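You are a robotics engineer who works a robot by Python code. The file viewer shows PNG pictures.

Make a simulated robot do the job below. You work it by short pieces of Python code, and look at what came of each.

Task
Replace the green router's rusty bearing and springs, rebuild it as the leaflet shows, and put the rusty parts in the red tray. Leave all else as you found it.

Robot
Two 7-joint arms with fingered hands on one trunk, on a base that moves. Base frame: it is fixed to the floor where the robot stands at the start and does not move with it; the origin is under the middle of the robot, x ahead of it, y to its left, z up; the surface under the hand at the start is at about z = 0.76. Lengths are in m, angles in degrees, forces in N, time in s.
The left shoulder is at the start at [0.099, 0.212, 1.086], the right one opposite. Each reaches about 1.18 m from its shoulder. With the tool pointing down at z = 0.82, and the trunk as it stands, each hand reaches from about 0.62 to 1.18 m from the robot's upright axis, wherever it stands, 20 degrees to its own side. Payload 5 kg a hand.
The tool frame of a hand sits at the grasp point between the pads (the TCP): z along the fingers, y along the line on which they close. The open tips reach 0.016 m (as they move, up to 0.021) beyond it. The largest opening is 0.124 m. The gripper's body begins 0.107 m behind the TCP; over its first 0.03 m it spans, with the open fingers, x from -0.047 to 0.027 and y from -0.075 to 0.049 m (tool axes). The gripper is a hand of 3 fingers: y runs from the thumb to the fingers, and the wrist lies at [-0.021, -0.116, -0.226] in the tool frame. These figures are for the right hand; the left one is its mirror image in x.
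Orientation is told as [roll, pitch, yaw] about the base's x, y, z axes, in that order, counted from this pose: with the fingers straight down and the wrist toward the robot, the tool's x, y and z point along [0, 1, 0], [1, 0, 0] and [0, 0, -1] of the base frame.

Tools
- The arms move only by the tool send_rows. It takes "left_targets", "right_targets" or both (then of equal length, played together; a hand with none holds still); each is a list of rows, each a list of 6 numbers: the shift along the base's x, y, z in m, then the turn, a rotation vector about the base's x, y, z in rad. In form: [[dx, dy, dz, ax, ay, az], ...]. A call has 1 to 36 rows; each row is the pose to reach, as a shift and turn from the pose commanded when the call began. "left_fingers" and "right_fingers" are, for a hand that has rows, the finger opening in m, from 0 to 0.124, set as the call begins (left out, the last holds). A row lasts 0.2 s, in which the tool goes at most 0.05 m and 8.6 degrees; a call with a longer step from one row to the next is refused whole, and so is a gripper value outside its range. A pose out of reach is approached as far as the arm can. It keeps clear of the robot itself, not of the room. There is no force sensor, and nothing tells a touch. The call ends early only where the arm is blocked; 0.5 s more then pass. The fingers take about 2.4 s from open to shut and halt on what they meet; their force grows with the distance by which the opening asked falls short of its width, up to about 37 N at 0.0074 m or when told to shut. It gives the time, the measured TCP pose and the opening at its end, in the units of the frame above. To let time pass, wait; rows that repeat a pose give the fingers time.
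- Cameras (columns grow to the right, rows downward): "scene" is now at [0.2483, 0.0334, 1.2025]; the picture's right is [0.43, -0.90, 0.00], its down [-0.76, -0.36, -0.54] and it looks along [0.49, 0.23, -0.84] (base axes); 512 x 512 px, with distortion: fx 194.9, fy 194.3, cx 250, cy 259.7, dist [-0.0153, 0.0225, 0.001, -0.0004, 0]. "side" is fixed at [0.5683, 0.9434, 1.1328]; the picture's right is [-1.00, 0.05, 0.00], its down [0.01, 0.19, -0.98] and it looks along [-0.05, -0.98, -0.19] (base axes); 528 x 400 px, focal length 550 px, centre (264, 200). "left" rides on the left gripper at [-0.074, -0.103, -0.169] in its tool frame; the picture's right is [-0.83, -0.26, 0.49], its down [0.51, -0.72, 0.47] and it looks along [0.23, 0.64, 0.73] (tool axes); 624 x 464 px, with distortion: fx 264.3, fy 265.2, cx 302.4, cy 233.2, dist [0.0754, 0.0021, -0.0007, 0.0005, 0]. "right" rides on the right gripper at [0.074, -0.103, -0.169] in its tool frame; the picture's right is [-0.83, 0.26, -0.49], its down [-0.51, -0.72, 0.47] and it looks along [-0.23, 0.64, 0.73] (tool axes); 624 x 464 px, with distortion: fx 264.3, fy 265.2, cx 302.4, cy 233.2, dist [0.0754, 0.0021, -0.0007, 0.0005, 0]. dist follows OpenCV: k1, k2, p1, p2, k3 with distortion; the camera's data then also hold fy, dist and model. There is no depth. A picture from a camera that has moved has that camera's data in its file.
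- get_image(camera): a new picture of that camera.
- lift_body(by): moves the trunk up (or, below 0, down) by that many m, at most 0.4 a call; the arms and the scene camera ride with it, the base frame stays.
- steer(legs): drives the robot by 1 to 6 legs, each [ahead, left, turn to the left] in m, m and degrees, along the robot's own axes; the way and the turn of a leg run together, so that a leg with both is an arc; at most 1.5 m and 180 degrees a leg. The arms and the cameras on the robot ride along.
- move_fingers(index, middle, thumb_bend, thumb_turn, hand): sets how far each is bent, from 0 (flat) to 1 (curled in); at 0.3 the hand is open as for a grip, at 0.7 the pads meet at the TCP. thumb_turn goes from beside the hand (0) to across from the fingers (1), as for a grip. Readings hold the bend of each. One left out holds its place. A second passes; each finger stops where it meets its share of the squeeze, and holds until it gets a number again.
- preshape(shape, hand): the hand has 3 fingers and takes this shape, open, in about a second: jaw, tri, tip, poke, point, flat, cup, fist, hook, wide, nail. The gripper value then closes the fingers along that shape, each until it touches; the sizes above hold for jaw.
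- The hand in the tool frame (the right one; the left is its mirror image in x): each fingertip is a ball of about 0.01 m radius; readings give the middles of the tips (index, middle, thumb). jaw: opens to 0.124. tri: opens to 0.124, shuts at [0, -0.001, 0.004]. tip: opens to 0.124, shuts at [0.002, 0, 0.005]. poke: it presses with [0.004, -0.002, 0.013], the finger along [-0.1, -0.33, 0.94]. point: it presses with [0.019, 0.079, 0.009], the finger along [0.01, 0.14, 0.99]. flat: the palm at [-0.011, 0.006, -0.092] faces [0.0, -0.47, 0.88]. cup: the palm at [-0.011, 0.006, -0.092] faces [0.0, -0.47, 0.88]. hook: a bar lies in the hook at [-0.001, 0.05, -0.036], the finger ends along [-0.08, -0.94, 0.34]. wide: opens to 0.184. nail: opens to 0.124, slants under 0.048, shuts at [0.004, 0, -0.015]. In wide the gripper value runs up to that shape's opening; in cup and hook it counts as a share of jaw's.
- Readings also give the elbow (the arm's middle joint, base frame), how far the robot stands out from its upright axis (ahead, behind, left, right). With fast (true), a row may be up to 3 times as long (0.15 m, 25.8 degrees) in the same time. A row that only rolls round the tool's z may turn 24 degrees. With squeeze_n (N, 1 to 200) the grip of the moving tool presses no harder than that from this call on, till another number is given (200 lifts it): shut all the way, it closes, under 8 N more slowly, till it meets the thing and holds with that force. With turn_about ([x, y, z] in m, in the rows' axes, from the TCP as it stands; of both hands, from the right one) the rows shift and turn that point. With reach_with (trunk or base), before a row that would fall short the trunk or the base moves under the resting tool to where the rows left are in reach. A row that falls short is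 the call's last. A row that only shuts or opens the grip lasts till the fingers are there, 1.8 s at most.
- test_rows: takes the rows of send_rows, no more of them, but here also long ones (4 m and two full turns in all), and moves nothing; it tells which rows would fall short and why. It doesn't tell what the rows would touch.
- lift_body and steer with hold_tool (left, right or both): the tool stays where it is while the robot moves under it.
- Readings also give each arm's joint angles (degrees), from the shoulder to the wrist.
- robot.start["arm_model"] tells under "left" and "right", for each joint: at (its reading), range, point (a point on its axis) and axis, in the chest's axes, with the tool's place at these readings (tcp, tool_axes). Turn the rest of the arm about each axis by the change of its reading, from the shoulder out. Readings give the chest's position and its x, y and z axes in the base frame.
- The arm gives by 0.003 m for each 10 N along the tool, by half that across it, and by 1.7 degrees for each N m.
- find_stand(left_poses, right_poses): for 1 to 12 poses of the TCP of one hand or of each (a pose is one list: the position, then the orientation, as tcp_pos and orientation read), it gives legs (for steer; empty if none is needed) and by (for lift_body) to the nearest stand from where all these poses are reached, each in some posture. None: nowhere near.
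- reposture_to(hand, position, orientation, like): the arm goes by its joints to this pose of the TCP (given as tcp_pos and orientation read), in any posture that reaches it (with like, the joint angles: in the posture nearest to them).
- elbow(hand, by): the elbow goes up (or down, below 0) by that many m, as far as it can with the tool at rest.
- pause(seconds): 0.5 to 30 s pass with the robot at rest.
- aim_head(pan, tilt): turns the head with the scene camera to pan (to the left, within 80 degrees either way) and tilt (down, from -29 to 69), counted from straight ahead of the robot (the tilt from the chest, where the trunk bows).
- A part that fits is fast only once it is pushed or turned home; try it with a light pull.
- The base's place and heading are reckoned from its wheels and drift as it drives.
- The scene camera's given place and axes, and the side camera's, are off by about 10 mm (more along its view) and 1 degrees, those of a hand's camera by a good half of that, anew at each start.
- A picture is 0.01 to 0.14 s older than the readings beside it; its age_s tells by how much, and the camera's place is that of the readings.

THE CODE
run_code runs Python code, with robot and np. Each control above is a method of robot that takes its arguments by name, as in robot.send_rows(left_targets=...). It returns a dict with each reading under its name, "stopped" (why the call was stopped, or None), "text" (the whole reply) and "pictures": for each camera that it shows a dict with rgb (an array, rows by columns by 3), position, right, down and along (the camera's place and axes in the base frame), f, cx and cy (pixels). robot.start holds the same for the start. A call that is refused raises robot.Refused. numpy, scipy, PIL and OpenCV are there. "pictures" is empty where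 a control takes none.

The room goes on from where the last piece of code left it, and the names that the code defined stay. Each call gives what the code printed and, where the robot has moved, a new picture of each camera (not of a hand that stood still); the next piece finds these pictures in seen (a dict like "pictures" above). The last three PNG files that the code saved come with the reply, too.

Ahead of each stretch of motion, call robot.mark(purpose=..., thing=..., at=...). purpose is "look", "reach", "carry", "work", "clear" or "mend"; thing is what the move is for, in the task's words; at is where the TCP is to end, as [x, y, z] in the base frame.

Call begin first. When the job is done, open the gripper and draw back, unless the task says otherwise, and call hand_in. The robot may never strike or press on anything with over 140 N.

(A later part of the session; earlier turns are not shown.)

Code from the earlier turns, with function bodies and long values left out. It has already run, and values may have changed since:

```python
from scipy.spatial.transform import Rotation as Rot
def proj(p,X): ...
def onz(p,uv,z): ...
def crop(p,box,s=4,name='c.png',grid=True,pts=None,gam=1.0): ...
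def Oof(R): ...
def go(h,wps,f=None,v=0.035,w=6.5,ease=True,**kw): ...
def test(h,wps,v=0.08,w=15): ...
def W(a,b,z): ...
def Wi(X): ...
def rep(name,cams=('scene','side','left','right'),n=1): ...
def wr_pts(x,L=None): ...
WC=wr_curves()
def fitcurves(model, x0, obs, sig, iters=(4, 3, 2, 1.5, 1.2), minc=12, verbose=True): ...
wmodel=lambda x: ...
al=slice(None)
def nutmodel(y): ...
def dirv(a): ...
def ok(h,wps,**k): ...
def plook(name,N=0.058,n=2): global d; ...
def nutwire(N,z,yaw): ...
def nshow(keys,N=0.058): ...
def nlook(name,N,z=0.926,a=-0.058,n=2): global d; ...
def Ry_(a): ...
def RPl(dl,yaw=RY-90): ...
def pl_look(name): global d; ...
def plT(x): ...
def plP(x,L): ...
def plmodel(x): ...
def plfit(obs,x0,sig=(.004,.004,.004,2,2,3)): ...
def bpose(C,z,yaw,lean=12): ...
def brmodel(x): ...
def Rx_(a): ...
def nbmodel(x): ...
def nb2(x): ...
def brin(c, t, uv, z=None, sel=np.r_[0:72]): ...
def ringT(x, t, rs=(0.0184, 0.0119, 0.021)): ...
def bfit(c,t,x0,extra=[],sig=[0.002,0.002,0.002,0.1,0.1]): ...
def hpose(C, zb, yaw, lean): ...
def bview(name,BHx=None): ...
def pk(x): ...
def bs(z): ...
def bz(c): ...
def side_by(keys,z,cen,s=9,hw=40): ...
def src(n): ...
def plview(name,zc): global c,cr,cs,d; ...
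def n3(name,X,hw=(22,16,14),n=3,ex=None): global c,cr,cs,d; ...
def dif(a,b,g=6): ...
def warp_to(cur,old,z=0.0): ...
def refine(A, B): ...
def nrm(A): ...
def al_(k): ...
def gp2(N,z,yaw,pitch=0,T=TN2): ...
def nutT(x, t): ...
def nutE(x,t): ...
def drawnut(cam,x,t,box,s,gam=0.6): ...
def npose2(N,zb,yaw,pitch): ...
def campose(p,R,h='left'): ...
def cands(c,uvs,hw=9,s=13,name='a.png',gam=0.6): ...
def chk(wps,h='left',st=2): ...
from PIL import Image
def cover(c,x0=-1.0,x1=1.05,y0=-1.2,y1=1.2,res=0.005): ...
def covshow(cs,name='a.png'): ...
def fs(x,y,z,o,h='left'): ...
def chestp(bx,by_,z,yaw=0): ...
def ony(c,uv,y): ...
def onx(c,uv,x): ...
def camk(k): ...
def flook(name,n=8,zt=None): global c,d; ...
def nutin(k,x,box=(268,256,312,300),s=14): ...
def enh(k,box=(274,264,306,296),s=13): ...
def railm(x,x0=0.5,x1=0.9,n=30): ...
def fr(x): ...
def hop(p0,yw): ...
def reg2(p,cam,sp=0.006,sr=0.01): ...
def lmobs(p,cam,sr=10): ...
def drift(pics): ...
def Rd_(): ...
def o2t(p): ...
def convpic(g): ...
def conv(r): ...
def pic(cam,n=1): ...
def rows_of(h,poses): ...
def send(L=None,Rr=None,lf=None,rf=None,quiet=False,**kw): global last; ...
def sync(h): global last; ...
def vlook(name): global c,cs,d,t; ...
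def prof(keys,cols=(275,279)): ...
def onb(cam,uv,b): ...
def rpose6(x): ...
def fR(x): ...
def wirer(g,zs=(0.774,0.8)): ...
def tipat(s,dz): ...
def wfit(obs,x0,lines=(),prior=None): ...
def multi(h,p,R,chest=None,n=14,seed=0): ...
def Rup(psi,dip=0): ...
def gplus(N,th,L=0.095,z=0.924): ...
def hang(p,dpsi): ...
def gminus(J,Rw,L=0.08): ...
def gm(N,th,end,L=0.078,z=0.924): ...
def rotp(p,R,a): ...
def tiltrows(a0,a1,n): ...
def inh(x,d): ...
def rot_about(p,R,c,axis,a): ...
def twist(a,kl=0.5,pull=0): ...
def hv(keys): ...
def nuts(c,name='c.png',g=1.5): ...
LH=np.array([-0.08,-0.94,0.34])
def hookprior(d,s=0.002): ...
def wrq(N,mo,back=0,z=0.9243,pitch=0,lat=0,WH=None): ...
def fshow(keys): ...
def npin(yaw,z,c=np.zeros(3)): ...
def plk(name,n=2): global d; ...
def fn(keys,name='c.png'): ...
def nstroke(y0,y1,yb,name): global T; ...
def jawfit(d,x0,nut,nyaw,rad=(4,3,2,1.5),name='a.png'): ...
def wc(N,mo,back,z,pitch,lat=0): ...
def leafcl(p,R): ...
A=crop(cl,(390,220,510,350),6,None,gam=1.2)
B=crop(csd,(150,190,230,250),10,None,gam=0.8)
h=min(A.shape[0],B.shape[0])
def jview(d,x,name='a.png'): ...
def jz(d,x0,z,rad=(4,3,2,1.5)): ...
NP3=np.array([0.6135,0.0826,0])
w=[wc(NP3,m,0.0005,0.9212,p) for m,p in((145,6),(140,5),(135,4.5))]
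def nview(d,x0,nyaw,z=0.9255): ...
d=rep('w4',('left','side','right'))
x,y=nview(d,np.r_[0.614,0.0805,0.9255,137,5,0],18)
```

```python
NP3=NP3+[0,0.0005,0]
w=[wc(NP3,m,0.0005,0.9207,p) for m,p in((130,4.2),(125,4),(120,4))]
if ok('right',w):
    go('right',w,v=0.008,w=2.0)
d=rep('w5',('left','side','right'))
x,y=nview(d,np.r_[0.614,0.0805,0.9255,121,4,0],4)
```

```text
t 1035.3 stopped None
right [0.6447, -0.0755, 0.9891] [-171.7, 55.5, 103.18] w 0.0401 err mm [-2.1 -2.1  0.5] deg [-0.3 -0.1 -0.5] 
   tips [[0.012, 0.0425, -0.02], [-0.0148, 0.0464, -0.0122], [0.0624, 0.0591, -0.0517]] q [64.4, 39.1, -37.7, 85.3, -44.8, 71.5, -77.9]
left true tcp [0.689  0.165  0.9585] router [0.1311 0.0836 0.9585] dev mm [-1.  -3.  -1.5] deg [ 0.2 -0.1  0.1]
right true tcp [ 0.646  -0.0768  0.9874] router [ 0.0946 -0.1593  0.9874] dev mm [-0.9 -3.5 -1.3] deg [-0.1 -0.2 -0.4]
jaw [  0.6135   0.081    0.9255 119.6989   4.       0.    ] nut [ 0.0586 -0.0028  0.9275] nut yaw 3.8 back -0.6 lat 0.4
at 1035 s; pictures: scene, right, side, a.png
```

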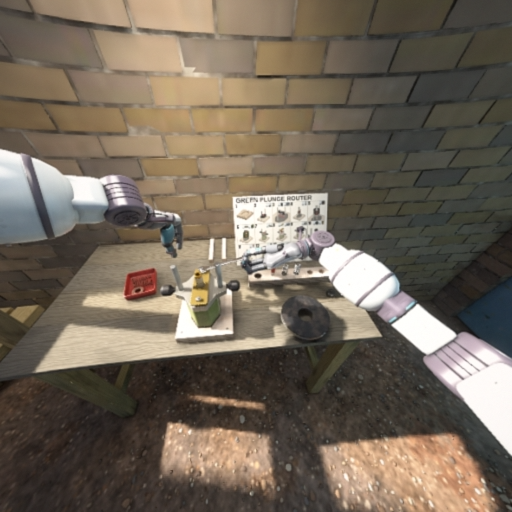

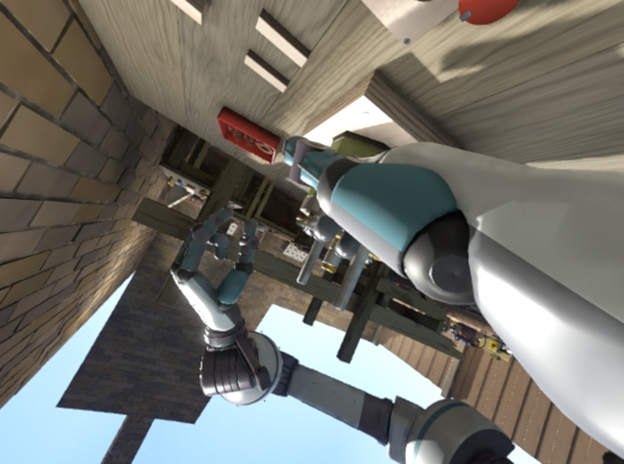

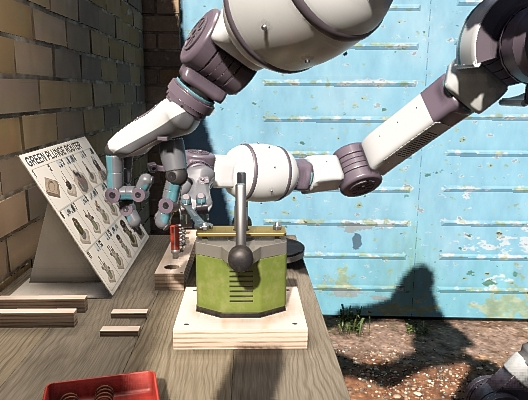

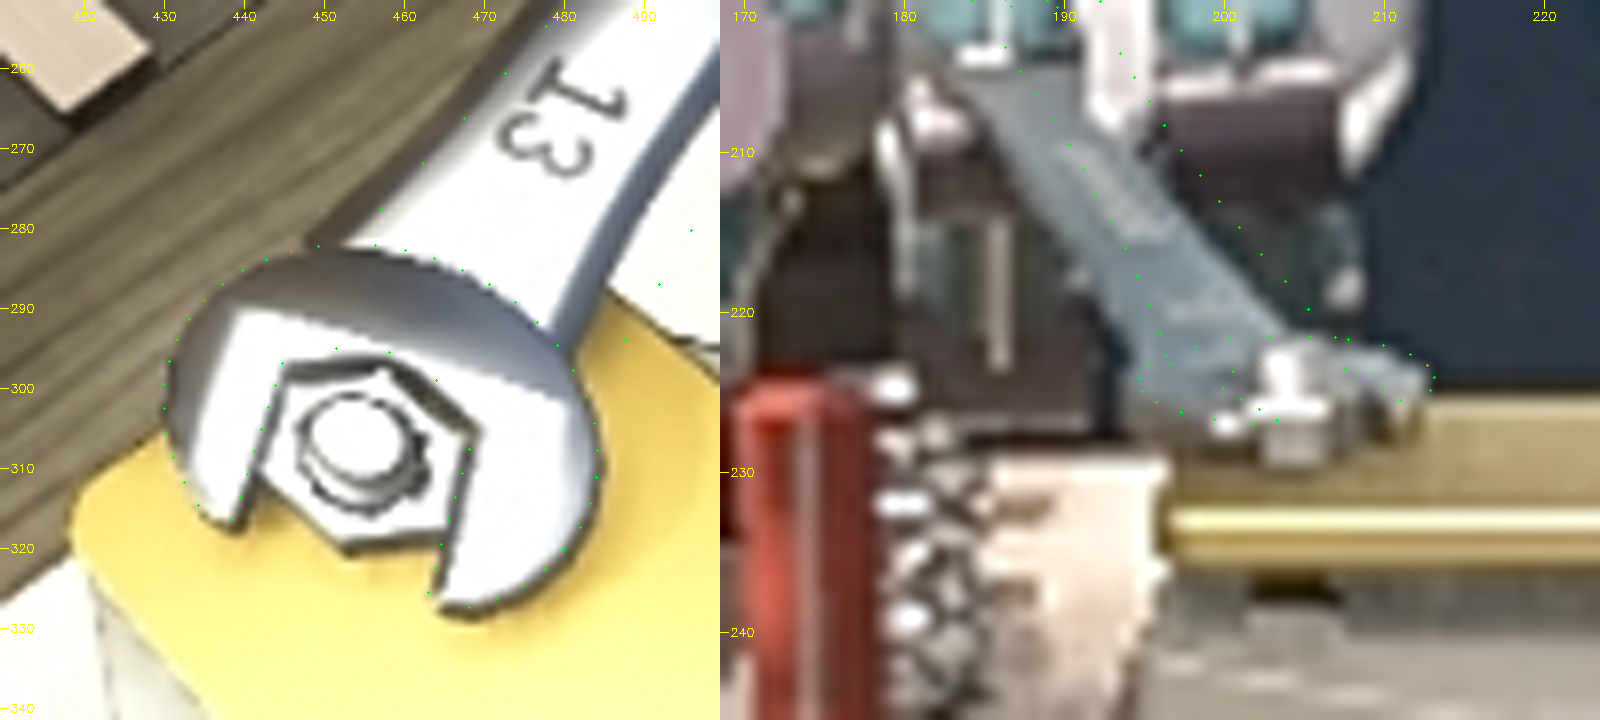

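```python
NP3=NP3+[0.0003,0.0005,0]
w=[wc(NP3,m,0.0005,0.9205,p) for m,p in((116,4),(112,4))]
if ok('right',w):
    go('right',w,v=0.006,w=1.6)
d=rep('w6',('left','side','right'))
x,y=nview(d,np.r_[0.614,0.0805,0.9255,112,4,0],-3)
```

```text
t 1037.1 stopped None
right [0.6241, -0.0781, 0.9879] [-172.2, 55.7, 95.08] w 0.0401 err mm [-0.9 -2.1 -0.5] deg [-0.4 -0.4 -0.1] 
   tips [[0.012, 0.0425, -0.02], [-0.0148, 0.0464, -0.0122], [0.0624, 0.0591, -0.0517]] q [58.2, 43.1, -35.4, 94.8, -46.3, 60.3, -75.9]
left true tcp [0.6889 0.1651 0.9588] router [0.131  0.0837 0.9588] dev mm [-1.1 -2.9 -1.2] deg [ 0.2 -0.1  0.1]
right true tcp [ 0.625  -0.0791  0.9881] router [ 0.0737 -0.1622  0.9881] dev mm [-0.1 -3.1 -0.3] deg [-0.4 -0.5  0. ]
jaw [  0.6133   0.0814   0.9255 115.0018   4.       0.    ] nut [ 0.0581 -0.0027  0.9275] nut yaw -2.4 back -0.8 lat 0.2
at 1037 s; pictures: scene, right, side, a.png
```

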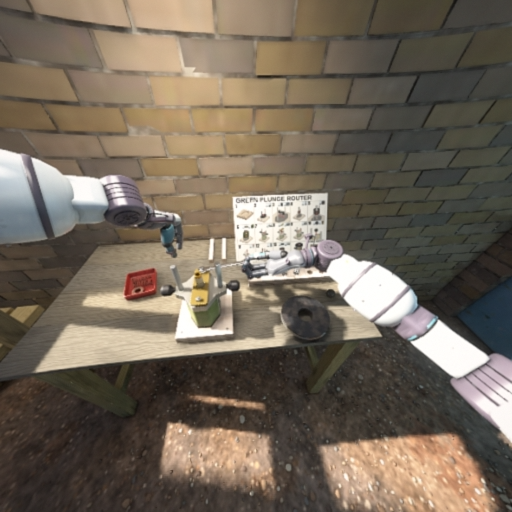

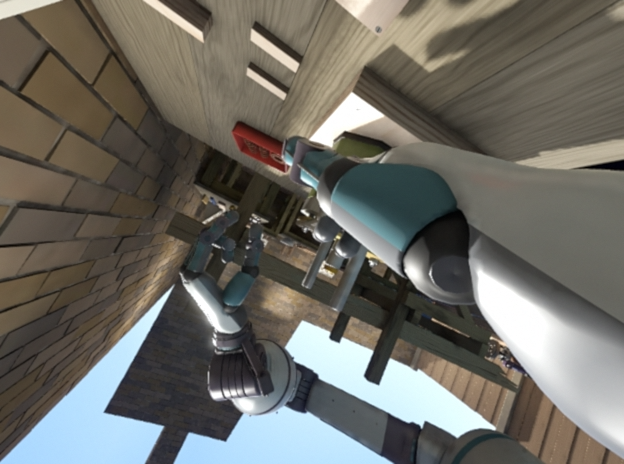

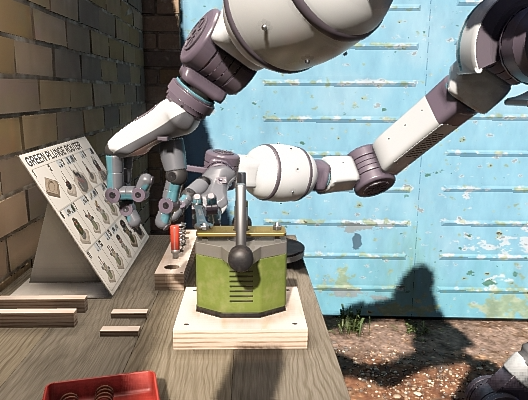

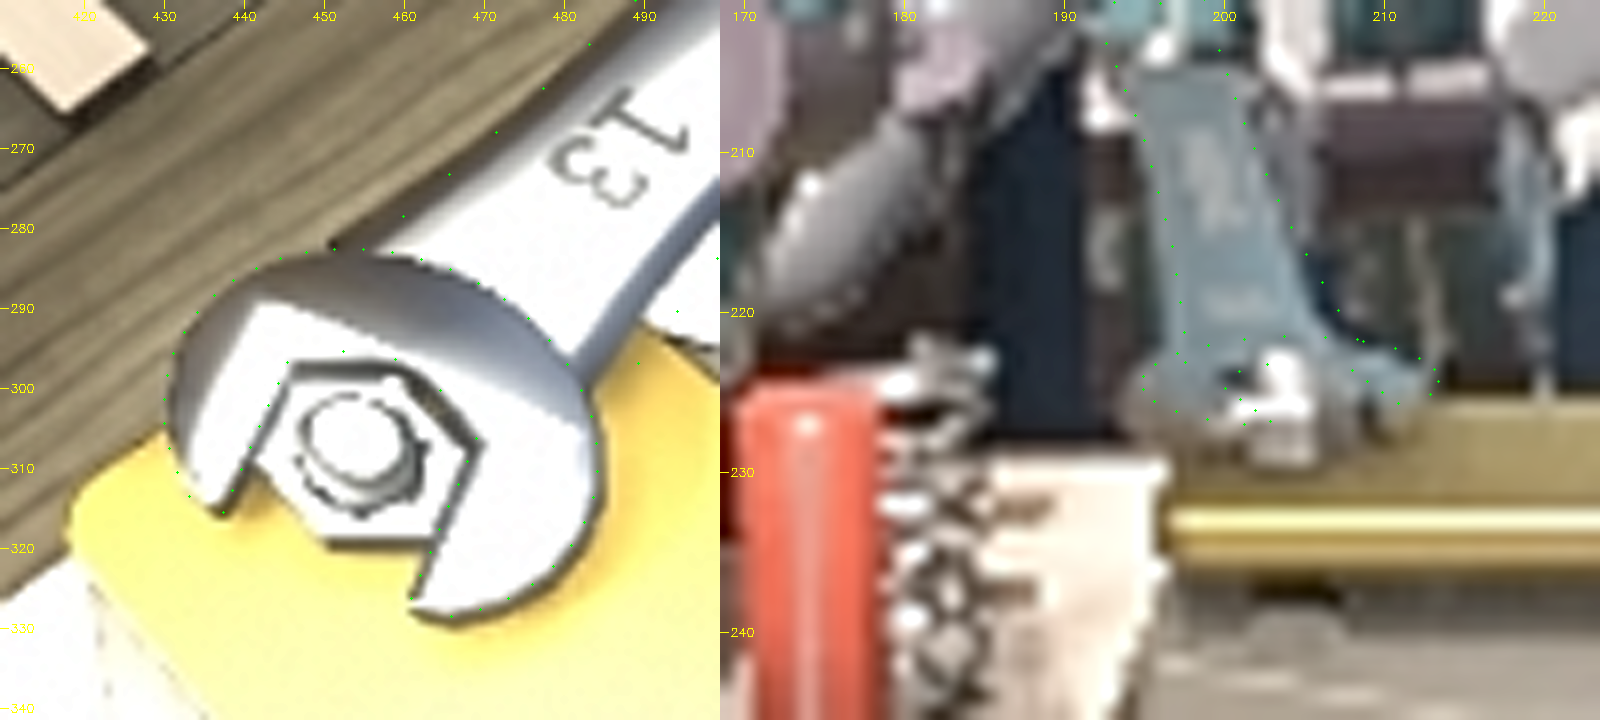

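```python
w=[wc(NP3,m,0.0005,0.9205,p) for m,p in((108.5,4),(105,4))]
if ok('right',w):
    go('right',w,v=0.005,w=1.4)
d=rep('w7',('left','side','right'))
x,y=nview(d,np.r_[0.6135,0.081,0.9255,105,4,0],-8)
```

```text
t 1039.2 stopped None
right [0.6042, -0.0781, 0.9879] [-172.3, 55.6, 87.98] w 0.0401 err mm [-1.3 -2.  -0.5] deg [-0.4 -0.4 -0.2] 
   tips [[0.012, 0.0425, -0.02], [-0.0148, 0.0464, -0.0122], [0.0624, 0.0591, -0.0517]] q [52.6, 46.3, -33.7, 103.1, -48.5, 49.3, -73.6]
left true tcp [0.689  0.1651 0.9585] router [0.1311 0.0837 0.9585] dev mm [-1.  -2.9 -1.5] deg [ 0.2 -0.1  0.1]
right true tcp [ 0.6039 -0.0789  0.9881] router [ 0.0526 -0.1626  0.9881] dev mm [-1.6 -2.8 -0.3] deg [-0.4 -0.5 -0.3]
jaw [  0.6131   0.0815   0.9255 107.9418   4.       0.    ] nut [ 0.058  -0.0026  0.9275] nut yaw -7.4 back -0.8 lat 0.3
at 1039 s; pictures: scene, right, side, a.png
```

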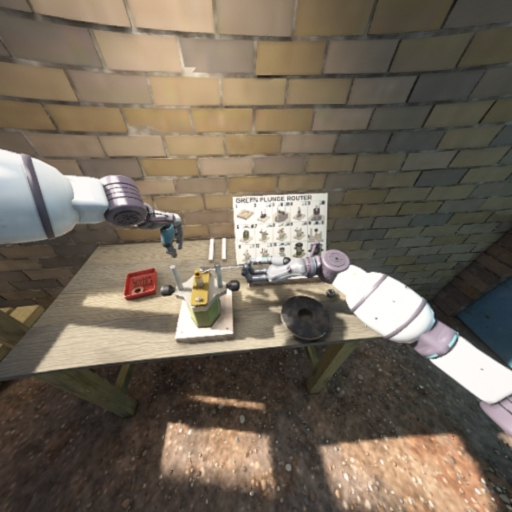

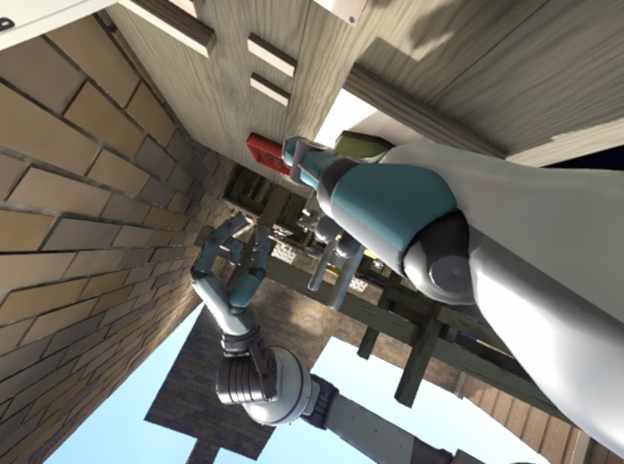

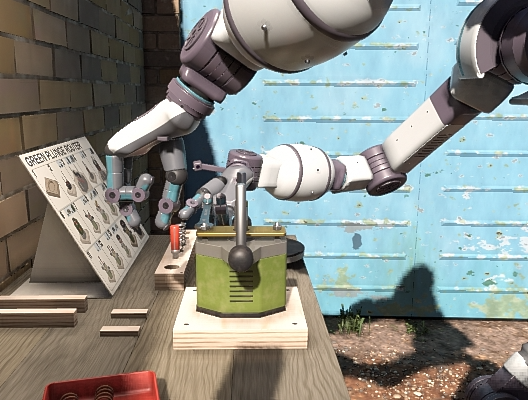

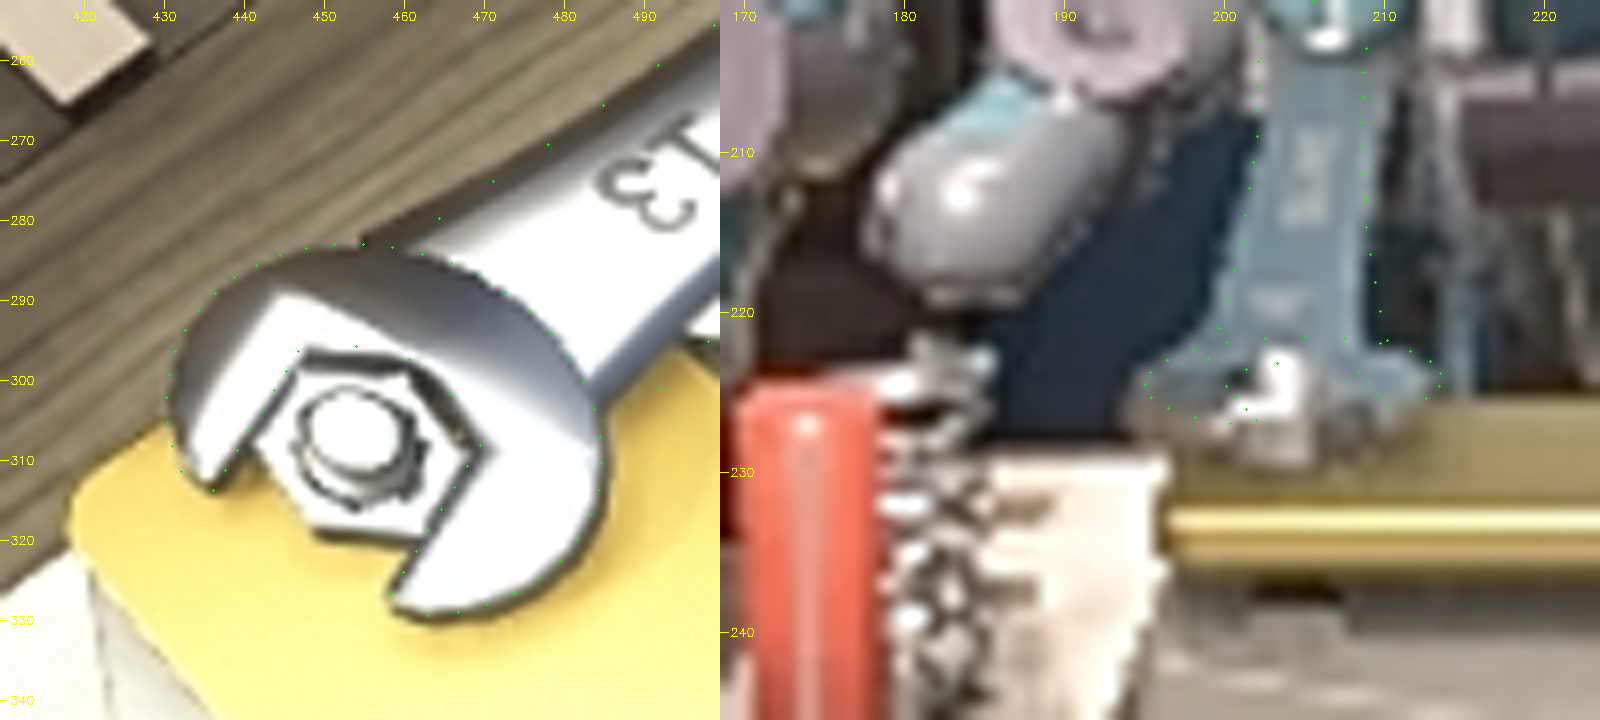

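```python
KN=W(0,-0.104,0.905);COLR=W(0,-0.06,0)
def fingcl(p,R):
    pts=[]
    for t in (np.array([0.012,0.0425,-0.02]),np.array([-0.0148,0.0464,-0.0122])):
        for s in np.linspace(0,0.036,5): pts.append(t-LH*s)
        k=t-LH*0.036
        for s in np.linspace(0,1,5): pts.append(k+(np.array([t[0],0.075,-0.075])-k)*s)
    P=p+np.array(pts)@R.T
    return round(np.linalg.norm(P-KN,axis=1).min()-0.021-0.013,4),round(np.linalg.norm((P-COLR)[:,:2],axis=1).min()-0.008-0.013,4),P[:,2].min().round(3)
for pit in (4,8):
  for m in (105,98,92,86,82,78):
    q=wc(NP3,m,0.0005,0.9205,pit);print(pit,m,fingcl(*q))
print(test('right',[wc(NP3,m,0.0005,0.9205,5) for m in (100,95,90,85,80)]))
for m in (150,155,160):
    print(m,[round(leafcl(*wc(NP3,m,0.016,0.924,p)),3) for p in (6,9,12,15)])
A=crop(d['scenec'],(180,240,290,320),8,None);B=crop(d['sidec'],(160,150,280,270),5,None)
h=min(A.shape[0],B.shape[0]);Image.fromarray(np.hstack([A[:h],B[:h]])).save('a.png')
Image.fromarray(d['left']['rgb']).save('b.png')
```

```text
4 105 (np.float64(0.0143), np.float64(0.0612), np.float64(0.884))
4 98 (np.float64(0.0002), np.float64(0.0517), np.float64(0.884))
4 92 (np.float64(-0.0108), np.float64(0.0444), np.float64(0.884))
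4 86 (np.float64(-0.018), np.float64(0.038), np.float64(0.884))
4 82 (np.float64(-0.0177), np.float64(0.0346), np.float64(0.884))
4 78 (np.float64(-0.0133), np.float64(0.0319), np.float64(0.884))
8 105 (np.float64(0.0163), np.float64(0.0615), np.float64(0.896))
8 98 (np.float64(0.0029), np.float64(0.0521), np.float64(0.896))
8 92 (np.float64(-0.007), np.float64(0.0448), np.float64(0.896))
8 86 (np.float64(-0.013), np.float64(0.0384), np.float64(0.896))
8 82 (np.float64(-0.0128), np.float64(0.035), np.float64(0.896))
8 78 (np.float64(-0.0093), np.float64(0.0323), np.float64(0.896))
every row is in reach
right fingertips at the last pose, as now bent (base frame): [[0.549, -0.057, 0.945], [0.532, -0.035, 0.948], [0.579, -0.097, 0.91]]
150 [0.006, 0.017, 0.03, 0.042]
155 [-0.011, 0.001, 0.013, 0.026]
160 [-0.026, -0.014, -0.001, 0.012]
Traceback (most recent call last):
  File "code484", line 16, in <module>
    A=crop(d['scenec'],(180,240,290,320),8,None);B=crop(d['sidec'],(160,150,280,270),5,None)
           ~^^^^^^^^^^
KeyError: 'scenec'
at 1039 s; pictures: scene, side
```

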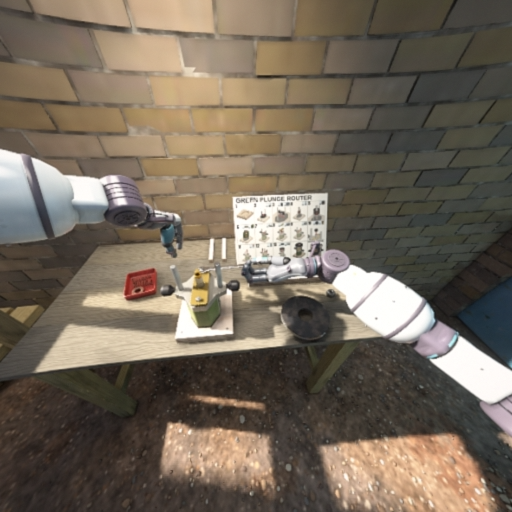

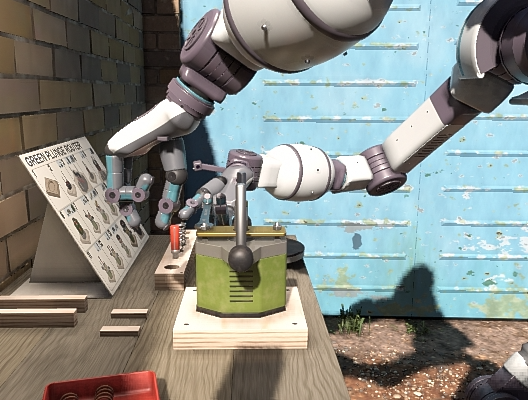

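```python
RGt=np.array([0.012,0.0425,-0.02])-LH*0.009
def swv(q,s):
    p,R=q;c=p+R@RGt;a=R@LH;a=a/np.linalg.norm(a);Q=Rot.from_rotvec(a*np.radians(s)).as_matrix();return c+Q@(p-c),Q@R
q=wc(NP3,105,0.0005,0.9205,4);print(q[1]@LH,q[0]+q[1]@RGt)
for s in (0,20,35,50):
  print('s',s)
  for m in (105,98,92,86,80):
    q=swv(wc(NP3,m,0.0005,0.9205,6),s);print('  ',m,[float(v) for v in fingcl(*q)],round(leafcl(*q),3),np.round(Oof(q[1]),0))
print(test('right',[swv(wc(NP3,m,0.0005,0.9205,5),s) for m,s in ((102,10),(98,20),(92,30),(86,38),(80,45))]))
```

```text
[-0.0354 -0.2495  0.9706] [ 0.6149 -0.0676  0.9325]
s 0
   105 [0.0151, 0.0614, 0.89] 0.228 [-172.   57.   89.]
   98 [0.0013, 0.052, 0.89] 0.267 [-172.   57.   82.]
   92 [-0.0092, 0.0447, 0.89] 0.3 [-172.   57.   76.]
   86 [-0.0158, 0.0383, 0.89] 0.332 [-172.   57.   70.]
   80 [-0.014, 0.0334, 0.89] 0.364 [-172.   57.   64.]
s 20
   105 [0.0189, 0.0685, 0.89] 0.175 [-180.   58.  102.]
   98 [0.0058, 0.0595, 0.89] 0.212 [-180.   58.   95.]
   92 [-0.0034, 0.0525, 0.89] 0.244 [-180.   58.   89.]
   86 [-0.0082, 0.0466, 0.89] 0.276 [-180.   58.   83.]
   80 [-0.0063, 0.0423, 0.89] 0.308 [-180.   58.   77.]
s 35
   105 [0.0242, 0.0753, 0.89] 0.144 [175.  60. 111.]
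   98 [0.0116, 0.0663, 0.89] 0.177 [175.  60. 104.]
   92 [0.003, 0.0595, 0.89] 0.207 [175.  60.  98.]
   86 [-0.0016, 0.0537, 0.89] 0.237 [175.  60.  92.]
   80 [-0.0037, 0.0494, 0.89] 0.268 [175.  60.  86.]
s 50
   105 [0.0308, 0.0824, 0.89] 0.122 [169.  62. 121.]
   98 [0.0184, 0.0735, 0.89] 0.151 [169.  62. 114.]
   92 [0.01, 0.0667, 0.89] 0.178 [169.  62. 108.]
   86 [0.0049, 0.0594, 0.89] 0.205 [169.  62. 102.]
   80 [-0.0037, 0.0526, 0.89] 0.234 [169.  62.  96.]
every row is in reach
right fingertips at the last pose, as now bent (base frame): [[0.549, -0.057, 0.945], [0.521, -0.053, 0.943], [0.604, -0.067, 0.919]]
at 1039 s; pictures: scene, side
```

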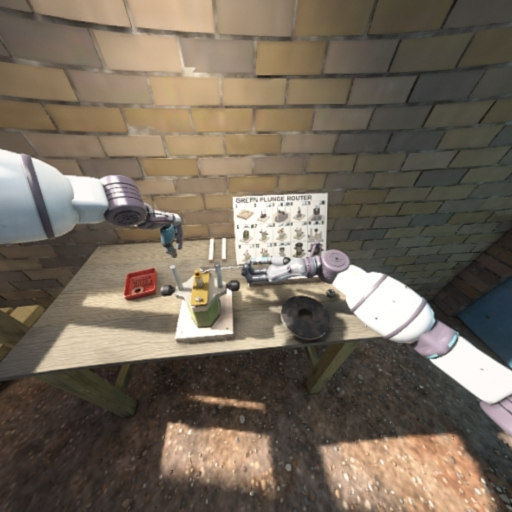

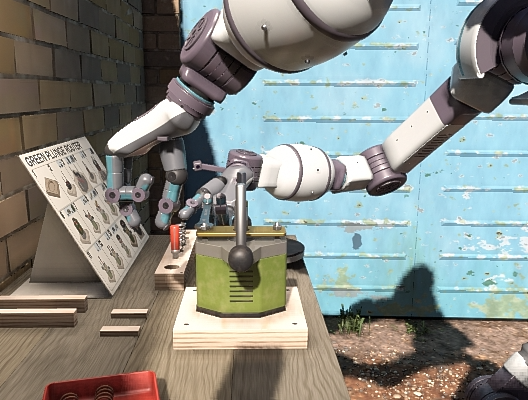

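```python
w=[swv(wc(NP3,m,0.001,0.9205,p),s) for m,s,p in ((102,10,4.7),(98.5,20,5.4),(95,30,6))]
robot.mark(purpose='work',thing='far M8 nut (tighten with the wrench)',at=w[-1][0].tolist())
if ok('right',w):
    go('right',w,v=0.006,w=2.5)
d=rep('w8',('left','side','right','scene'))
x,y=nview(d,np.r_[0.6135,0.081,0.9255,95,6,0],-18)
Image.fromarray(d['left']['rgb']).save('b.png')
```

```text
t 1041.9 stopped None
right [0.5758, -0.0764, 0.9926] [176.7, 59.3, 97.68] w 0.0398 err mm [-0.1 -2.1 -0.3] deg [-0.1  0.  -0.4] 
   tips [[0.0118, 0.0406, -0.02], [-0.0148, 0.0464, -0.0122], [0.0624, 0.0591, -0.0517]] q [60.2, 43.7, -36.3, 95.1, -47.0, 71.5, -81.1]
left true tcp [0.6892 0.165  0.9583] router [0.1313 0.0836 0.9583] dev mm [-0.8 -3.  -1.7] deg [ 0.2 -0.1  0.1]
right true tcp [ 0.5763 -0.0756  0.9927] router [ 0.0249 -0.16    0.9927] dev mm [ 0.4 -1.3 -0.3] deg [-0.2 -0.1 -0.5]
jaw [ 0.613   0.0811  0.9255 93.9672  6.      0.    ] nut [ 0.0579 -0.003   0.9275] nut yaw -18.8 back -0.7 lat 0.4
at 1042 s; pictures: scene, right, side, a.png, b.png
```

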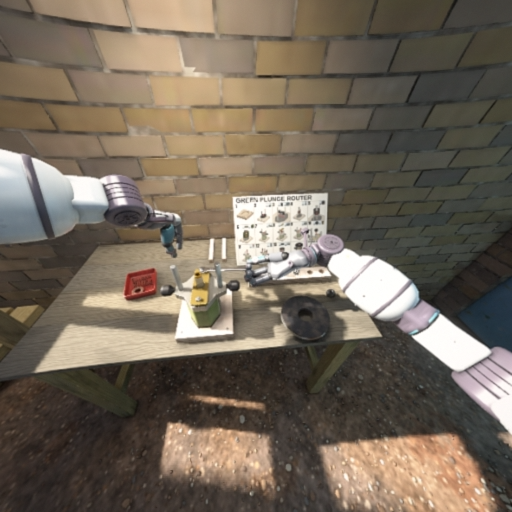

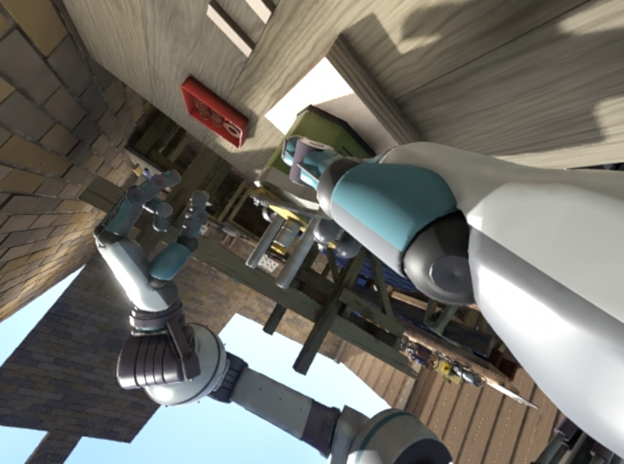

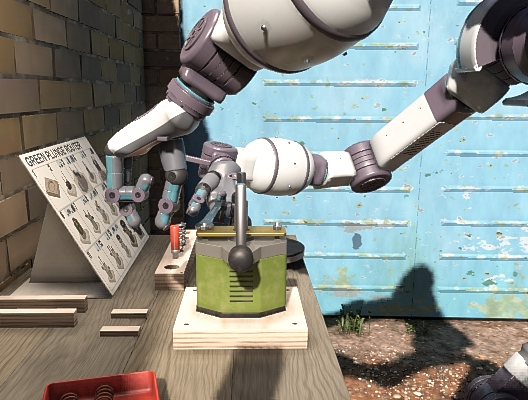

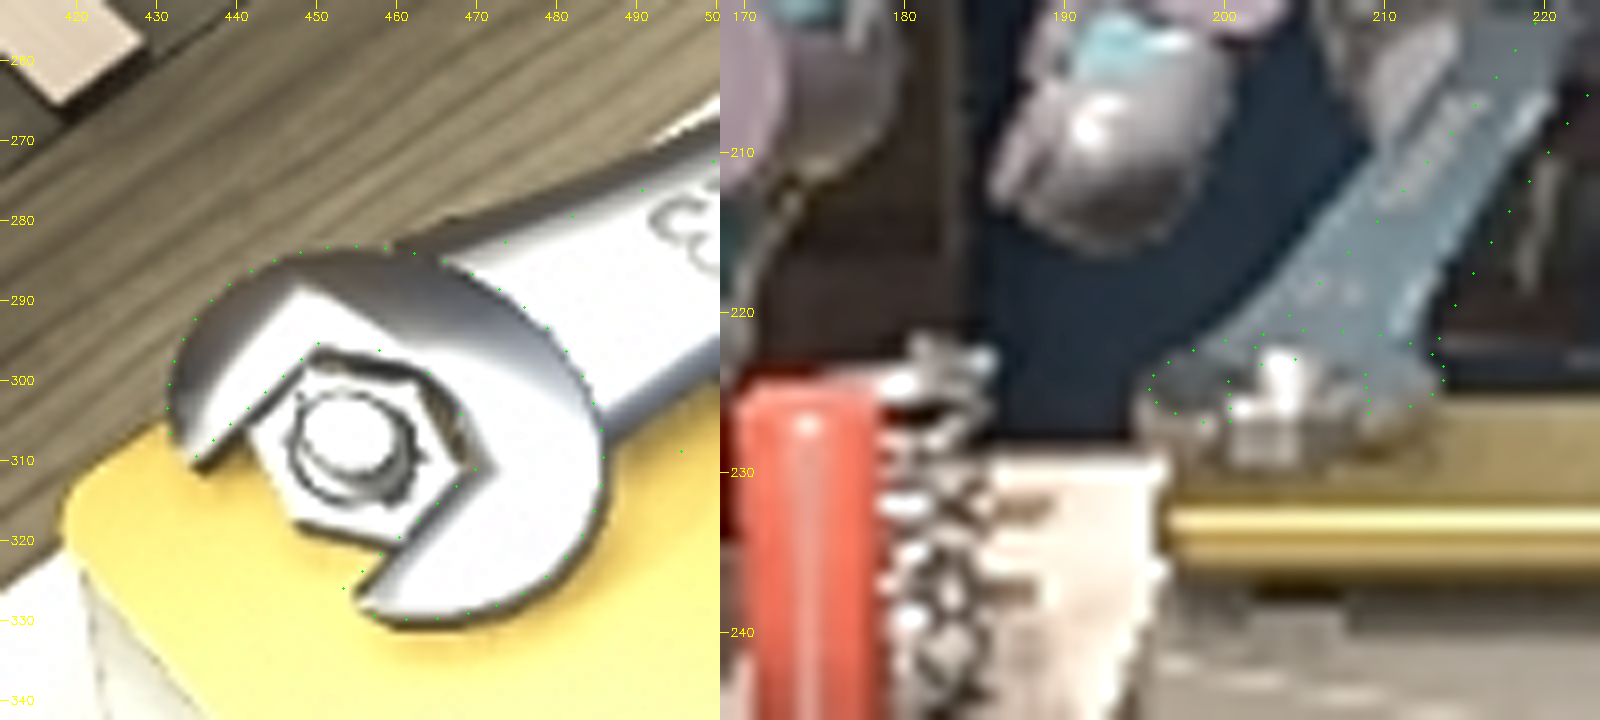

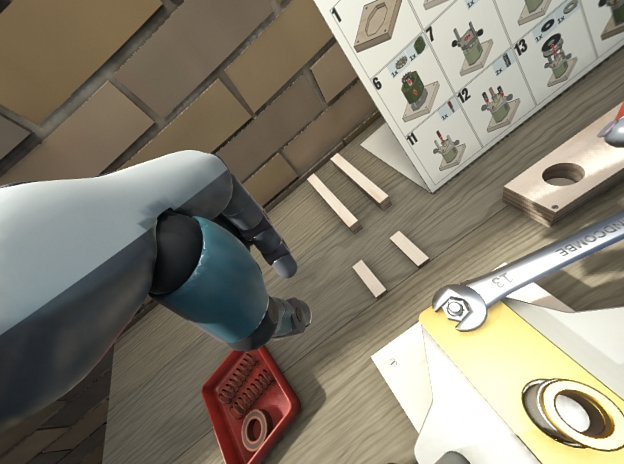

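```python
for m,s,p,b in ((92,38,7,0.0015),(89,44,8,0.002),(86,48,8.5,0.002),(83,50,9,0.002),(80,50,9,0.002)):
    q=swv(wc(NP3,m,b,0.9205,p),s);print(m,[float(v) for v in fingcl(*q)])
sc=d['scenec'];A=crop(sc,(200,245,280,305),10,None,pts=proj(sc,np.array([KN])));B=crop(d['right'],(220,110,400,290),4,None)
h=min(A.shape[0],B.shape[0]);Image.fromarray(np.hstack([A[:h],B[:h]])).save('a.png')
```

```text
92 [0.0059, 0.0621, 0.893]
89 [0.0069, 0.0625, 0.896]
86 [0.0072, 0.061, 0.898]
83 [0.0039, 0.0576, 0.9]
80 [0.0003, 0.0543, 0.9]
at 1042 s; pictures: a.png
```

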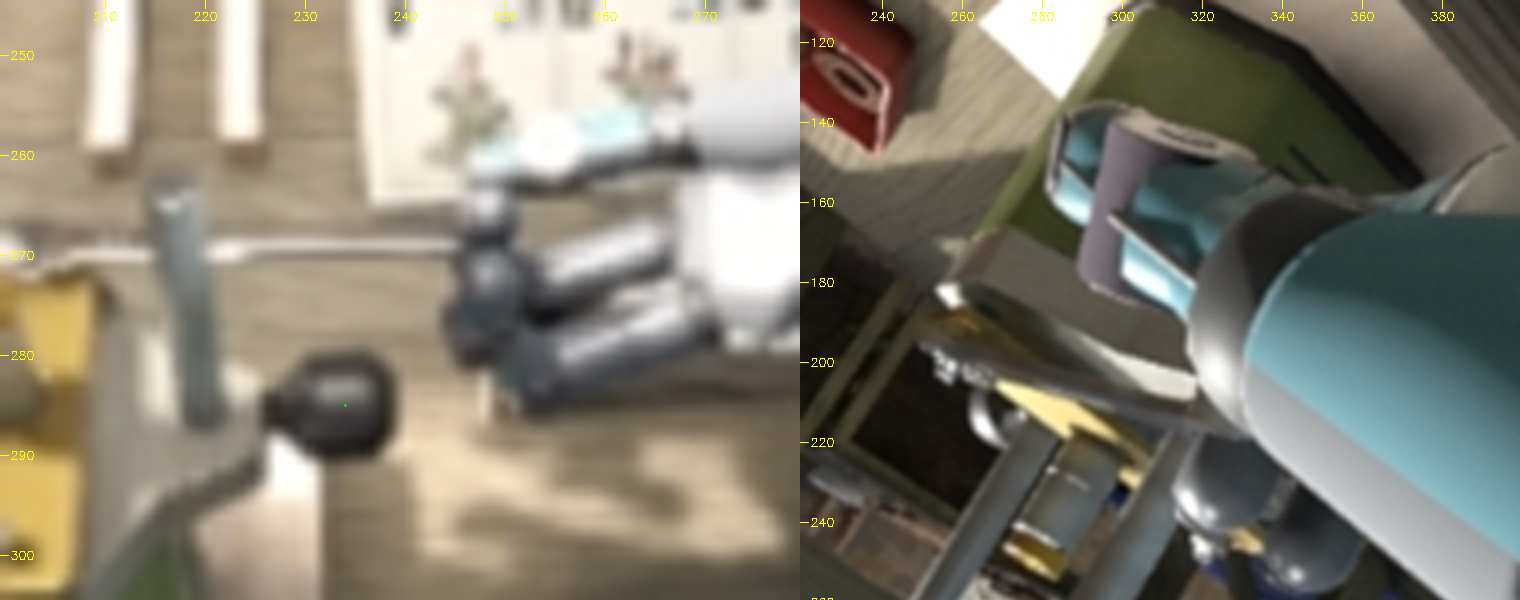

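```python
w=[swv(wc(NP3,m,b,0.9205,p),s) for m,s,p,b in ((91,35,6.5,0.0015),(87.5,39,7,0.0015),(84,42,7.5,0.0015))]
if ok('right',w):
    go('right',w,v=0.005,w=2.0)
d=rep('w9',('left','side','right','scene'))
x,y=nview(d,np.r_[0.6135,0.081,0.9255,84,7.5,0],-29)
sc=d['scenec'];A=crop(sc,(190,245,280,305),10,'b.png',pts=proj(sc,np.array([KN])))
```

```text
t 1044.0 stopped None
right [0.5467, -0.0678, 0.9969] [173.0, 62.1, 95.38] w 0.0398 err mm [ 0.3 -3.2  0.1] deg [-0.2 -0.3 -0.2] 
   tips [[0.0118, 0.0406, -0.02], [-0.0148, 0.0464, -0.0122], [0.0624, 0.0591, -0.0517]] q [59.2, 45.9, -36.6, 100.5, -49.3, 69.6, -80.0]
left true tcp [0.6904 0.1645 0.958 ] router [0.1325 0.0831 0.958 ] dev mm [ 0.4 -3.5 -2. ] deg [0.2 0.  0. ]
right true tcp [ 0.5469 -0.0656  0.9957] router [-0.0048 -0.1508  0.9957] dev mm [ 0.5 -0.9 -1. ] deg [-0.1 -0.3 -0.4]
jaw [ 0.6133  0.0805  0.9255 83.1885  7.5     0.    ] nut [ 0.058  -0.0014  0.9275] nut yaw -30.1 back 1.5 lat 0.1
at 1044 s; pictures: scene, right, side, a.png, b.png
```

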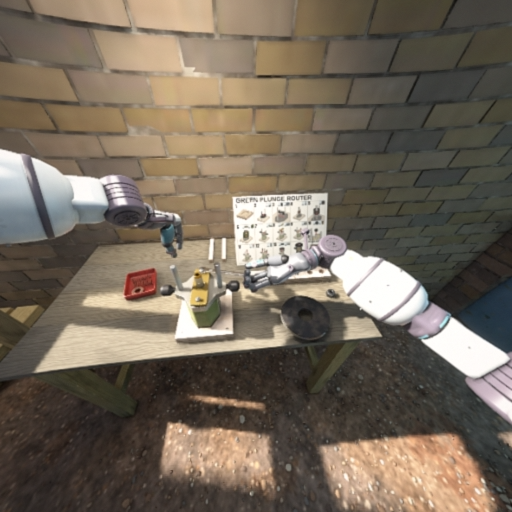

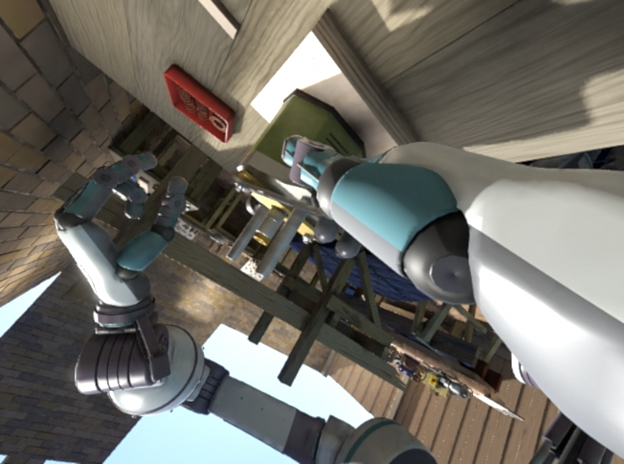

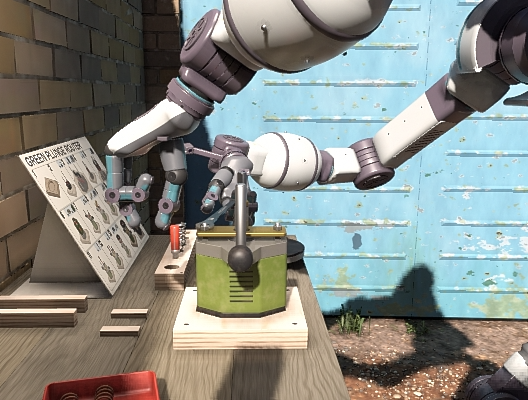

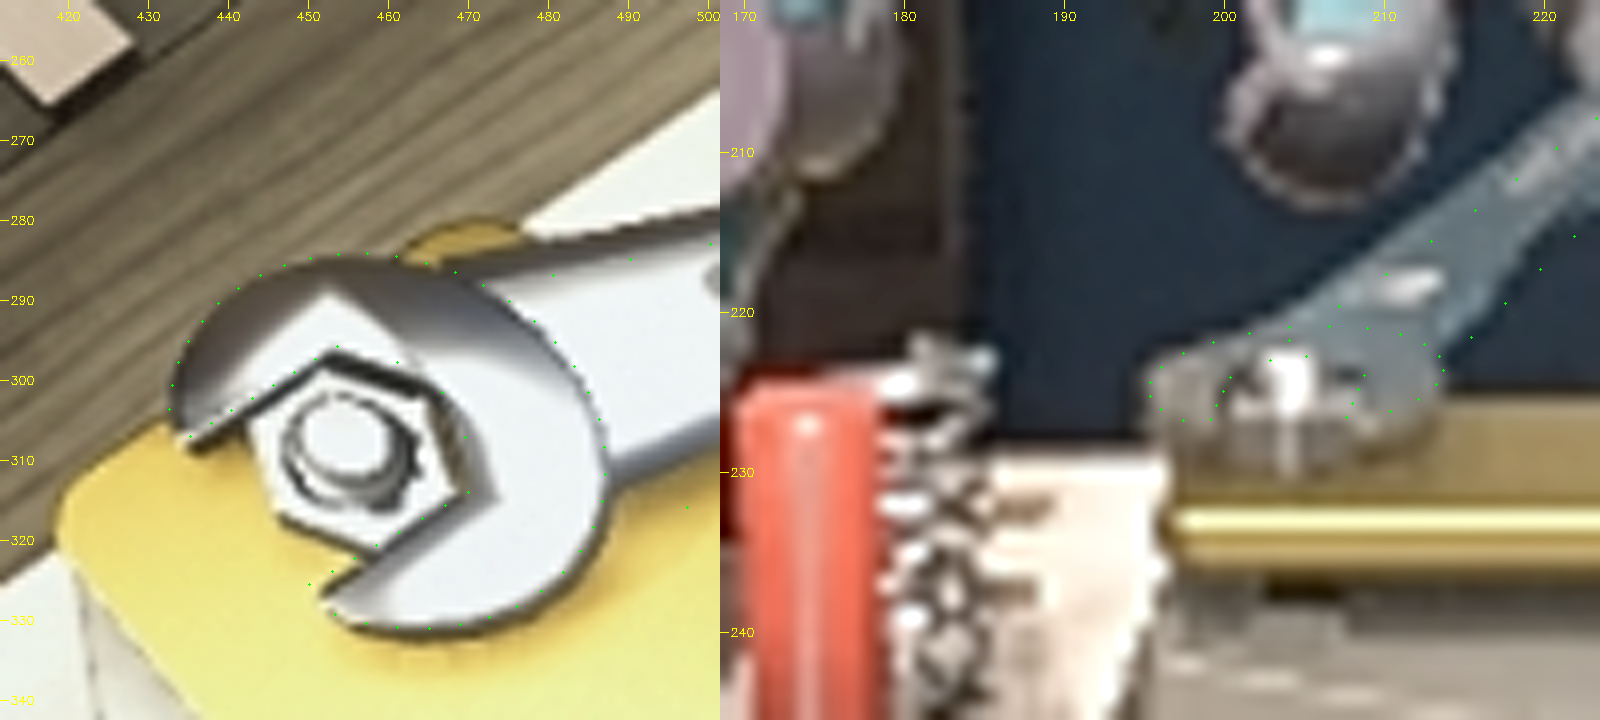

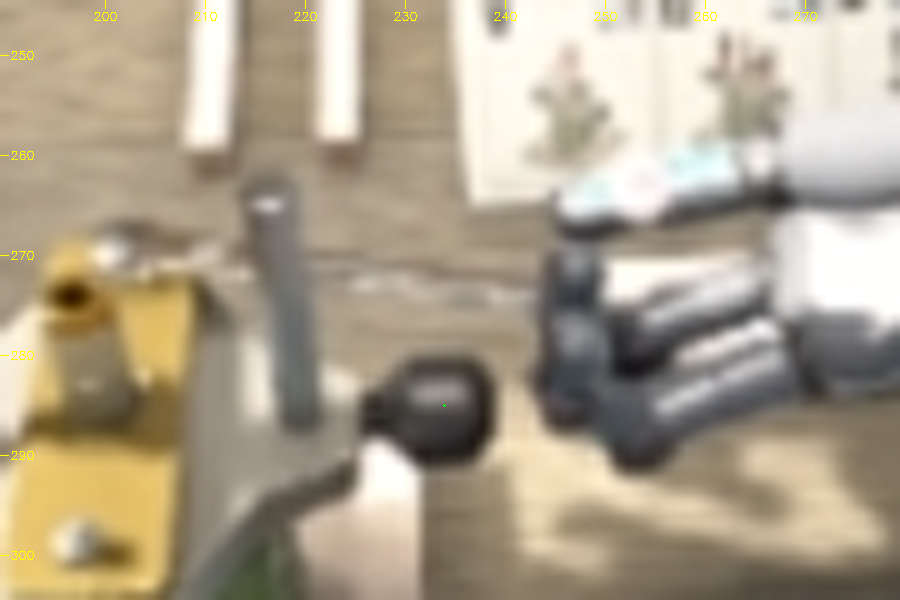

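```python
d9=d
w=[swv(wc(NP3,m,b,0.9205,p),s) for m,s,p,b in ((80.5,42,7.5,0.001),(77,42,7.5,0.001))]
if ok('right',w):
    go('right',w,v=0.004,w=1.4)
d=rep('w10',('left','side','right','scene'))
x,y=nview(d,np.r_[0.6135,0.081,0.9255,77,7.5,0],-35)
A=crop(d9['scenec'],(155,245,280,345),6,None);B=crop(d['scenec'],(155,245,280,345),6,None);Image.fromarray(np.hstack([A,B])).save('b.png')
```

```text
t 1046.4 stopped None
right [0.5311, -0.0592, 0.9962] [172.2, 62.7, 87.38] w 0.0399 err mm [ 2.2 -4.4 -0.6] deg [-0.9 -0.6 -0.5] 
   tips [[0.0118, 0.0406, -0.02], [-0.0148, 0.0464, -0.0122], [0.0624, 0.0591, -0.0517]] q [54.9, 49.6, -36.1, 108.3, -51.8, 58.3, -77.1]
left true tcp [0.69   0.1643 0.9587] router [0.1321 0.0829 0.9587] dev mm [-0.  -3.7 -1.3] deg [0.3 0.  0.1]
right true tcp [ 0.5317 -0.0582  0.9951] router [-0.0201 -0.1438  0.9951] dev mm [ 2.8 -3.3 -1.6] deg [-0.8 -0.7 -0.7]
jaw [ 0.6125  0.0803  0.9255 78.0887  7.5     0.    ] nut [ 0.0573 -0.0018  0.9275] nut yaw -35.1 back 1.4 lat 0.1
at 1046 s; pictures: scene, right, side, a.png, b.png
```

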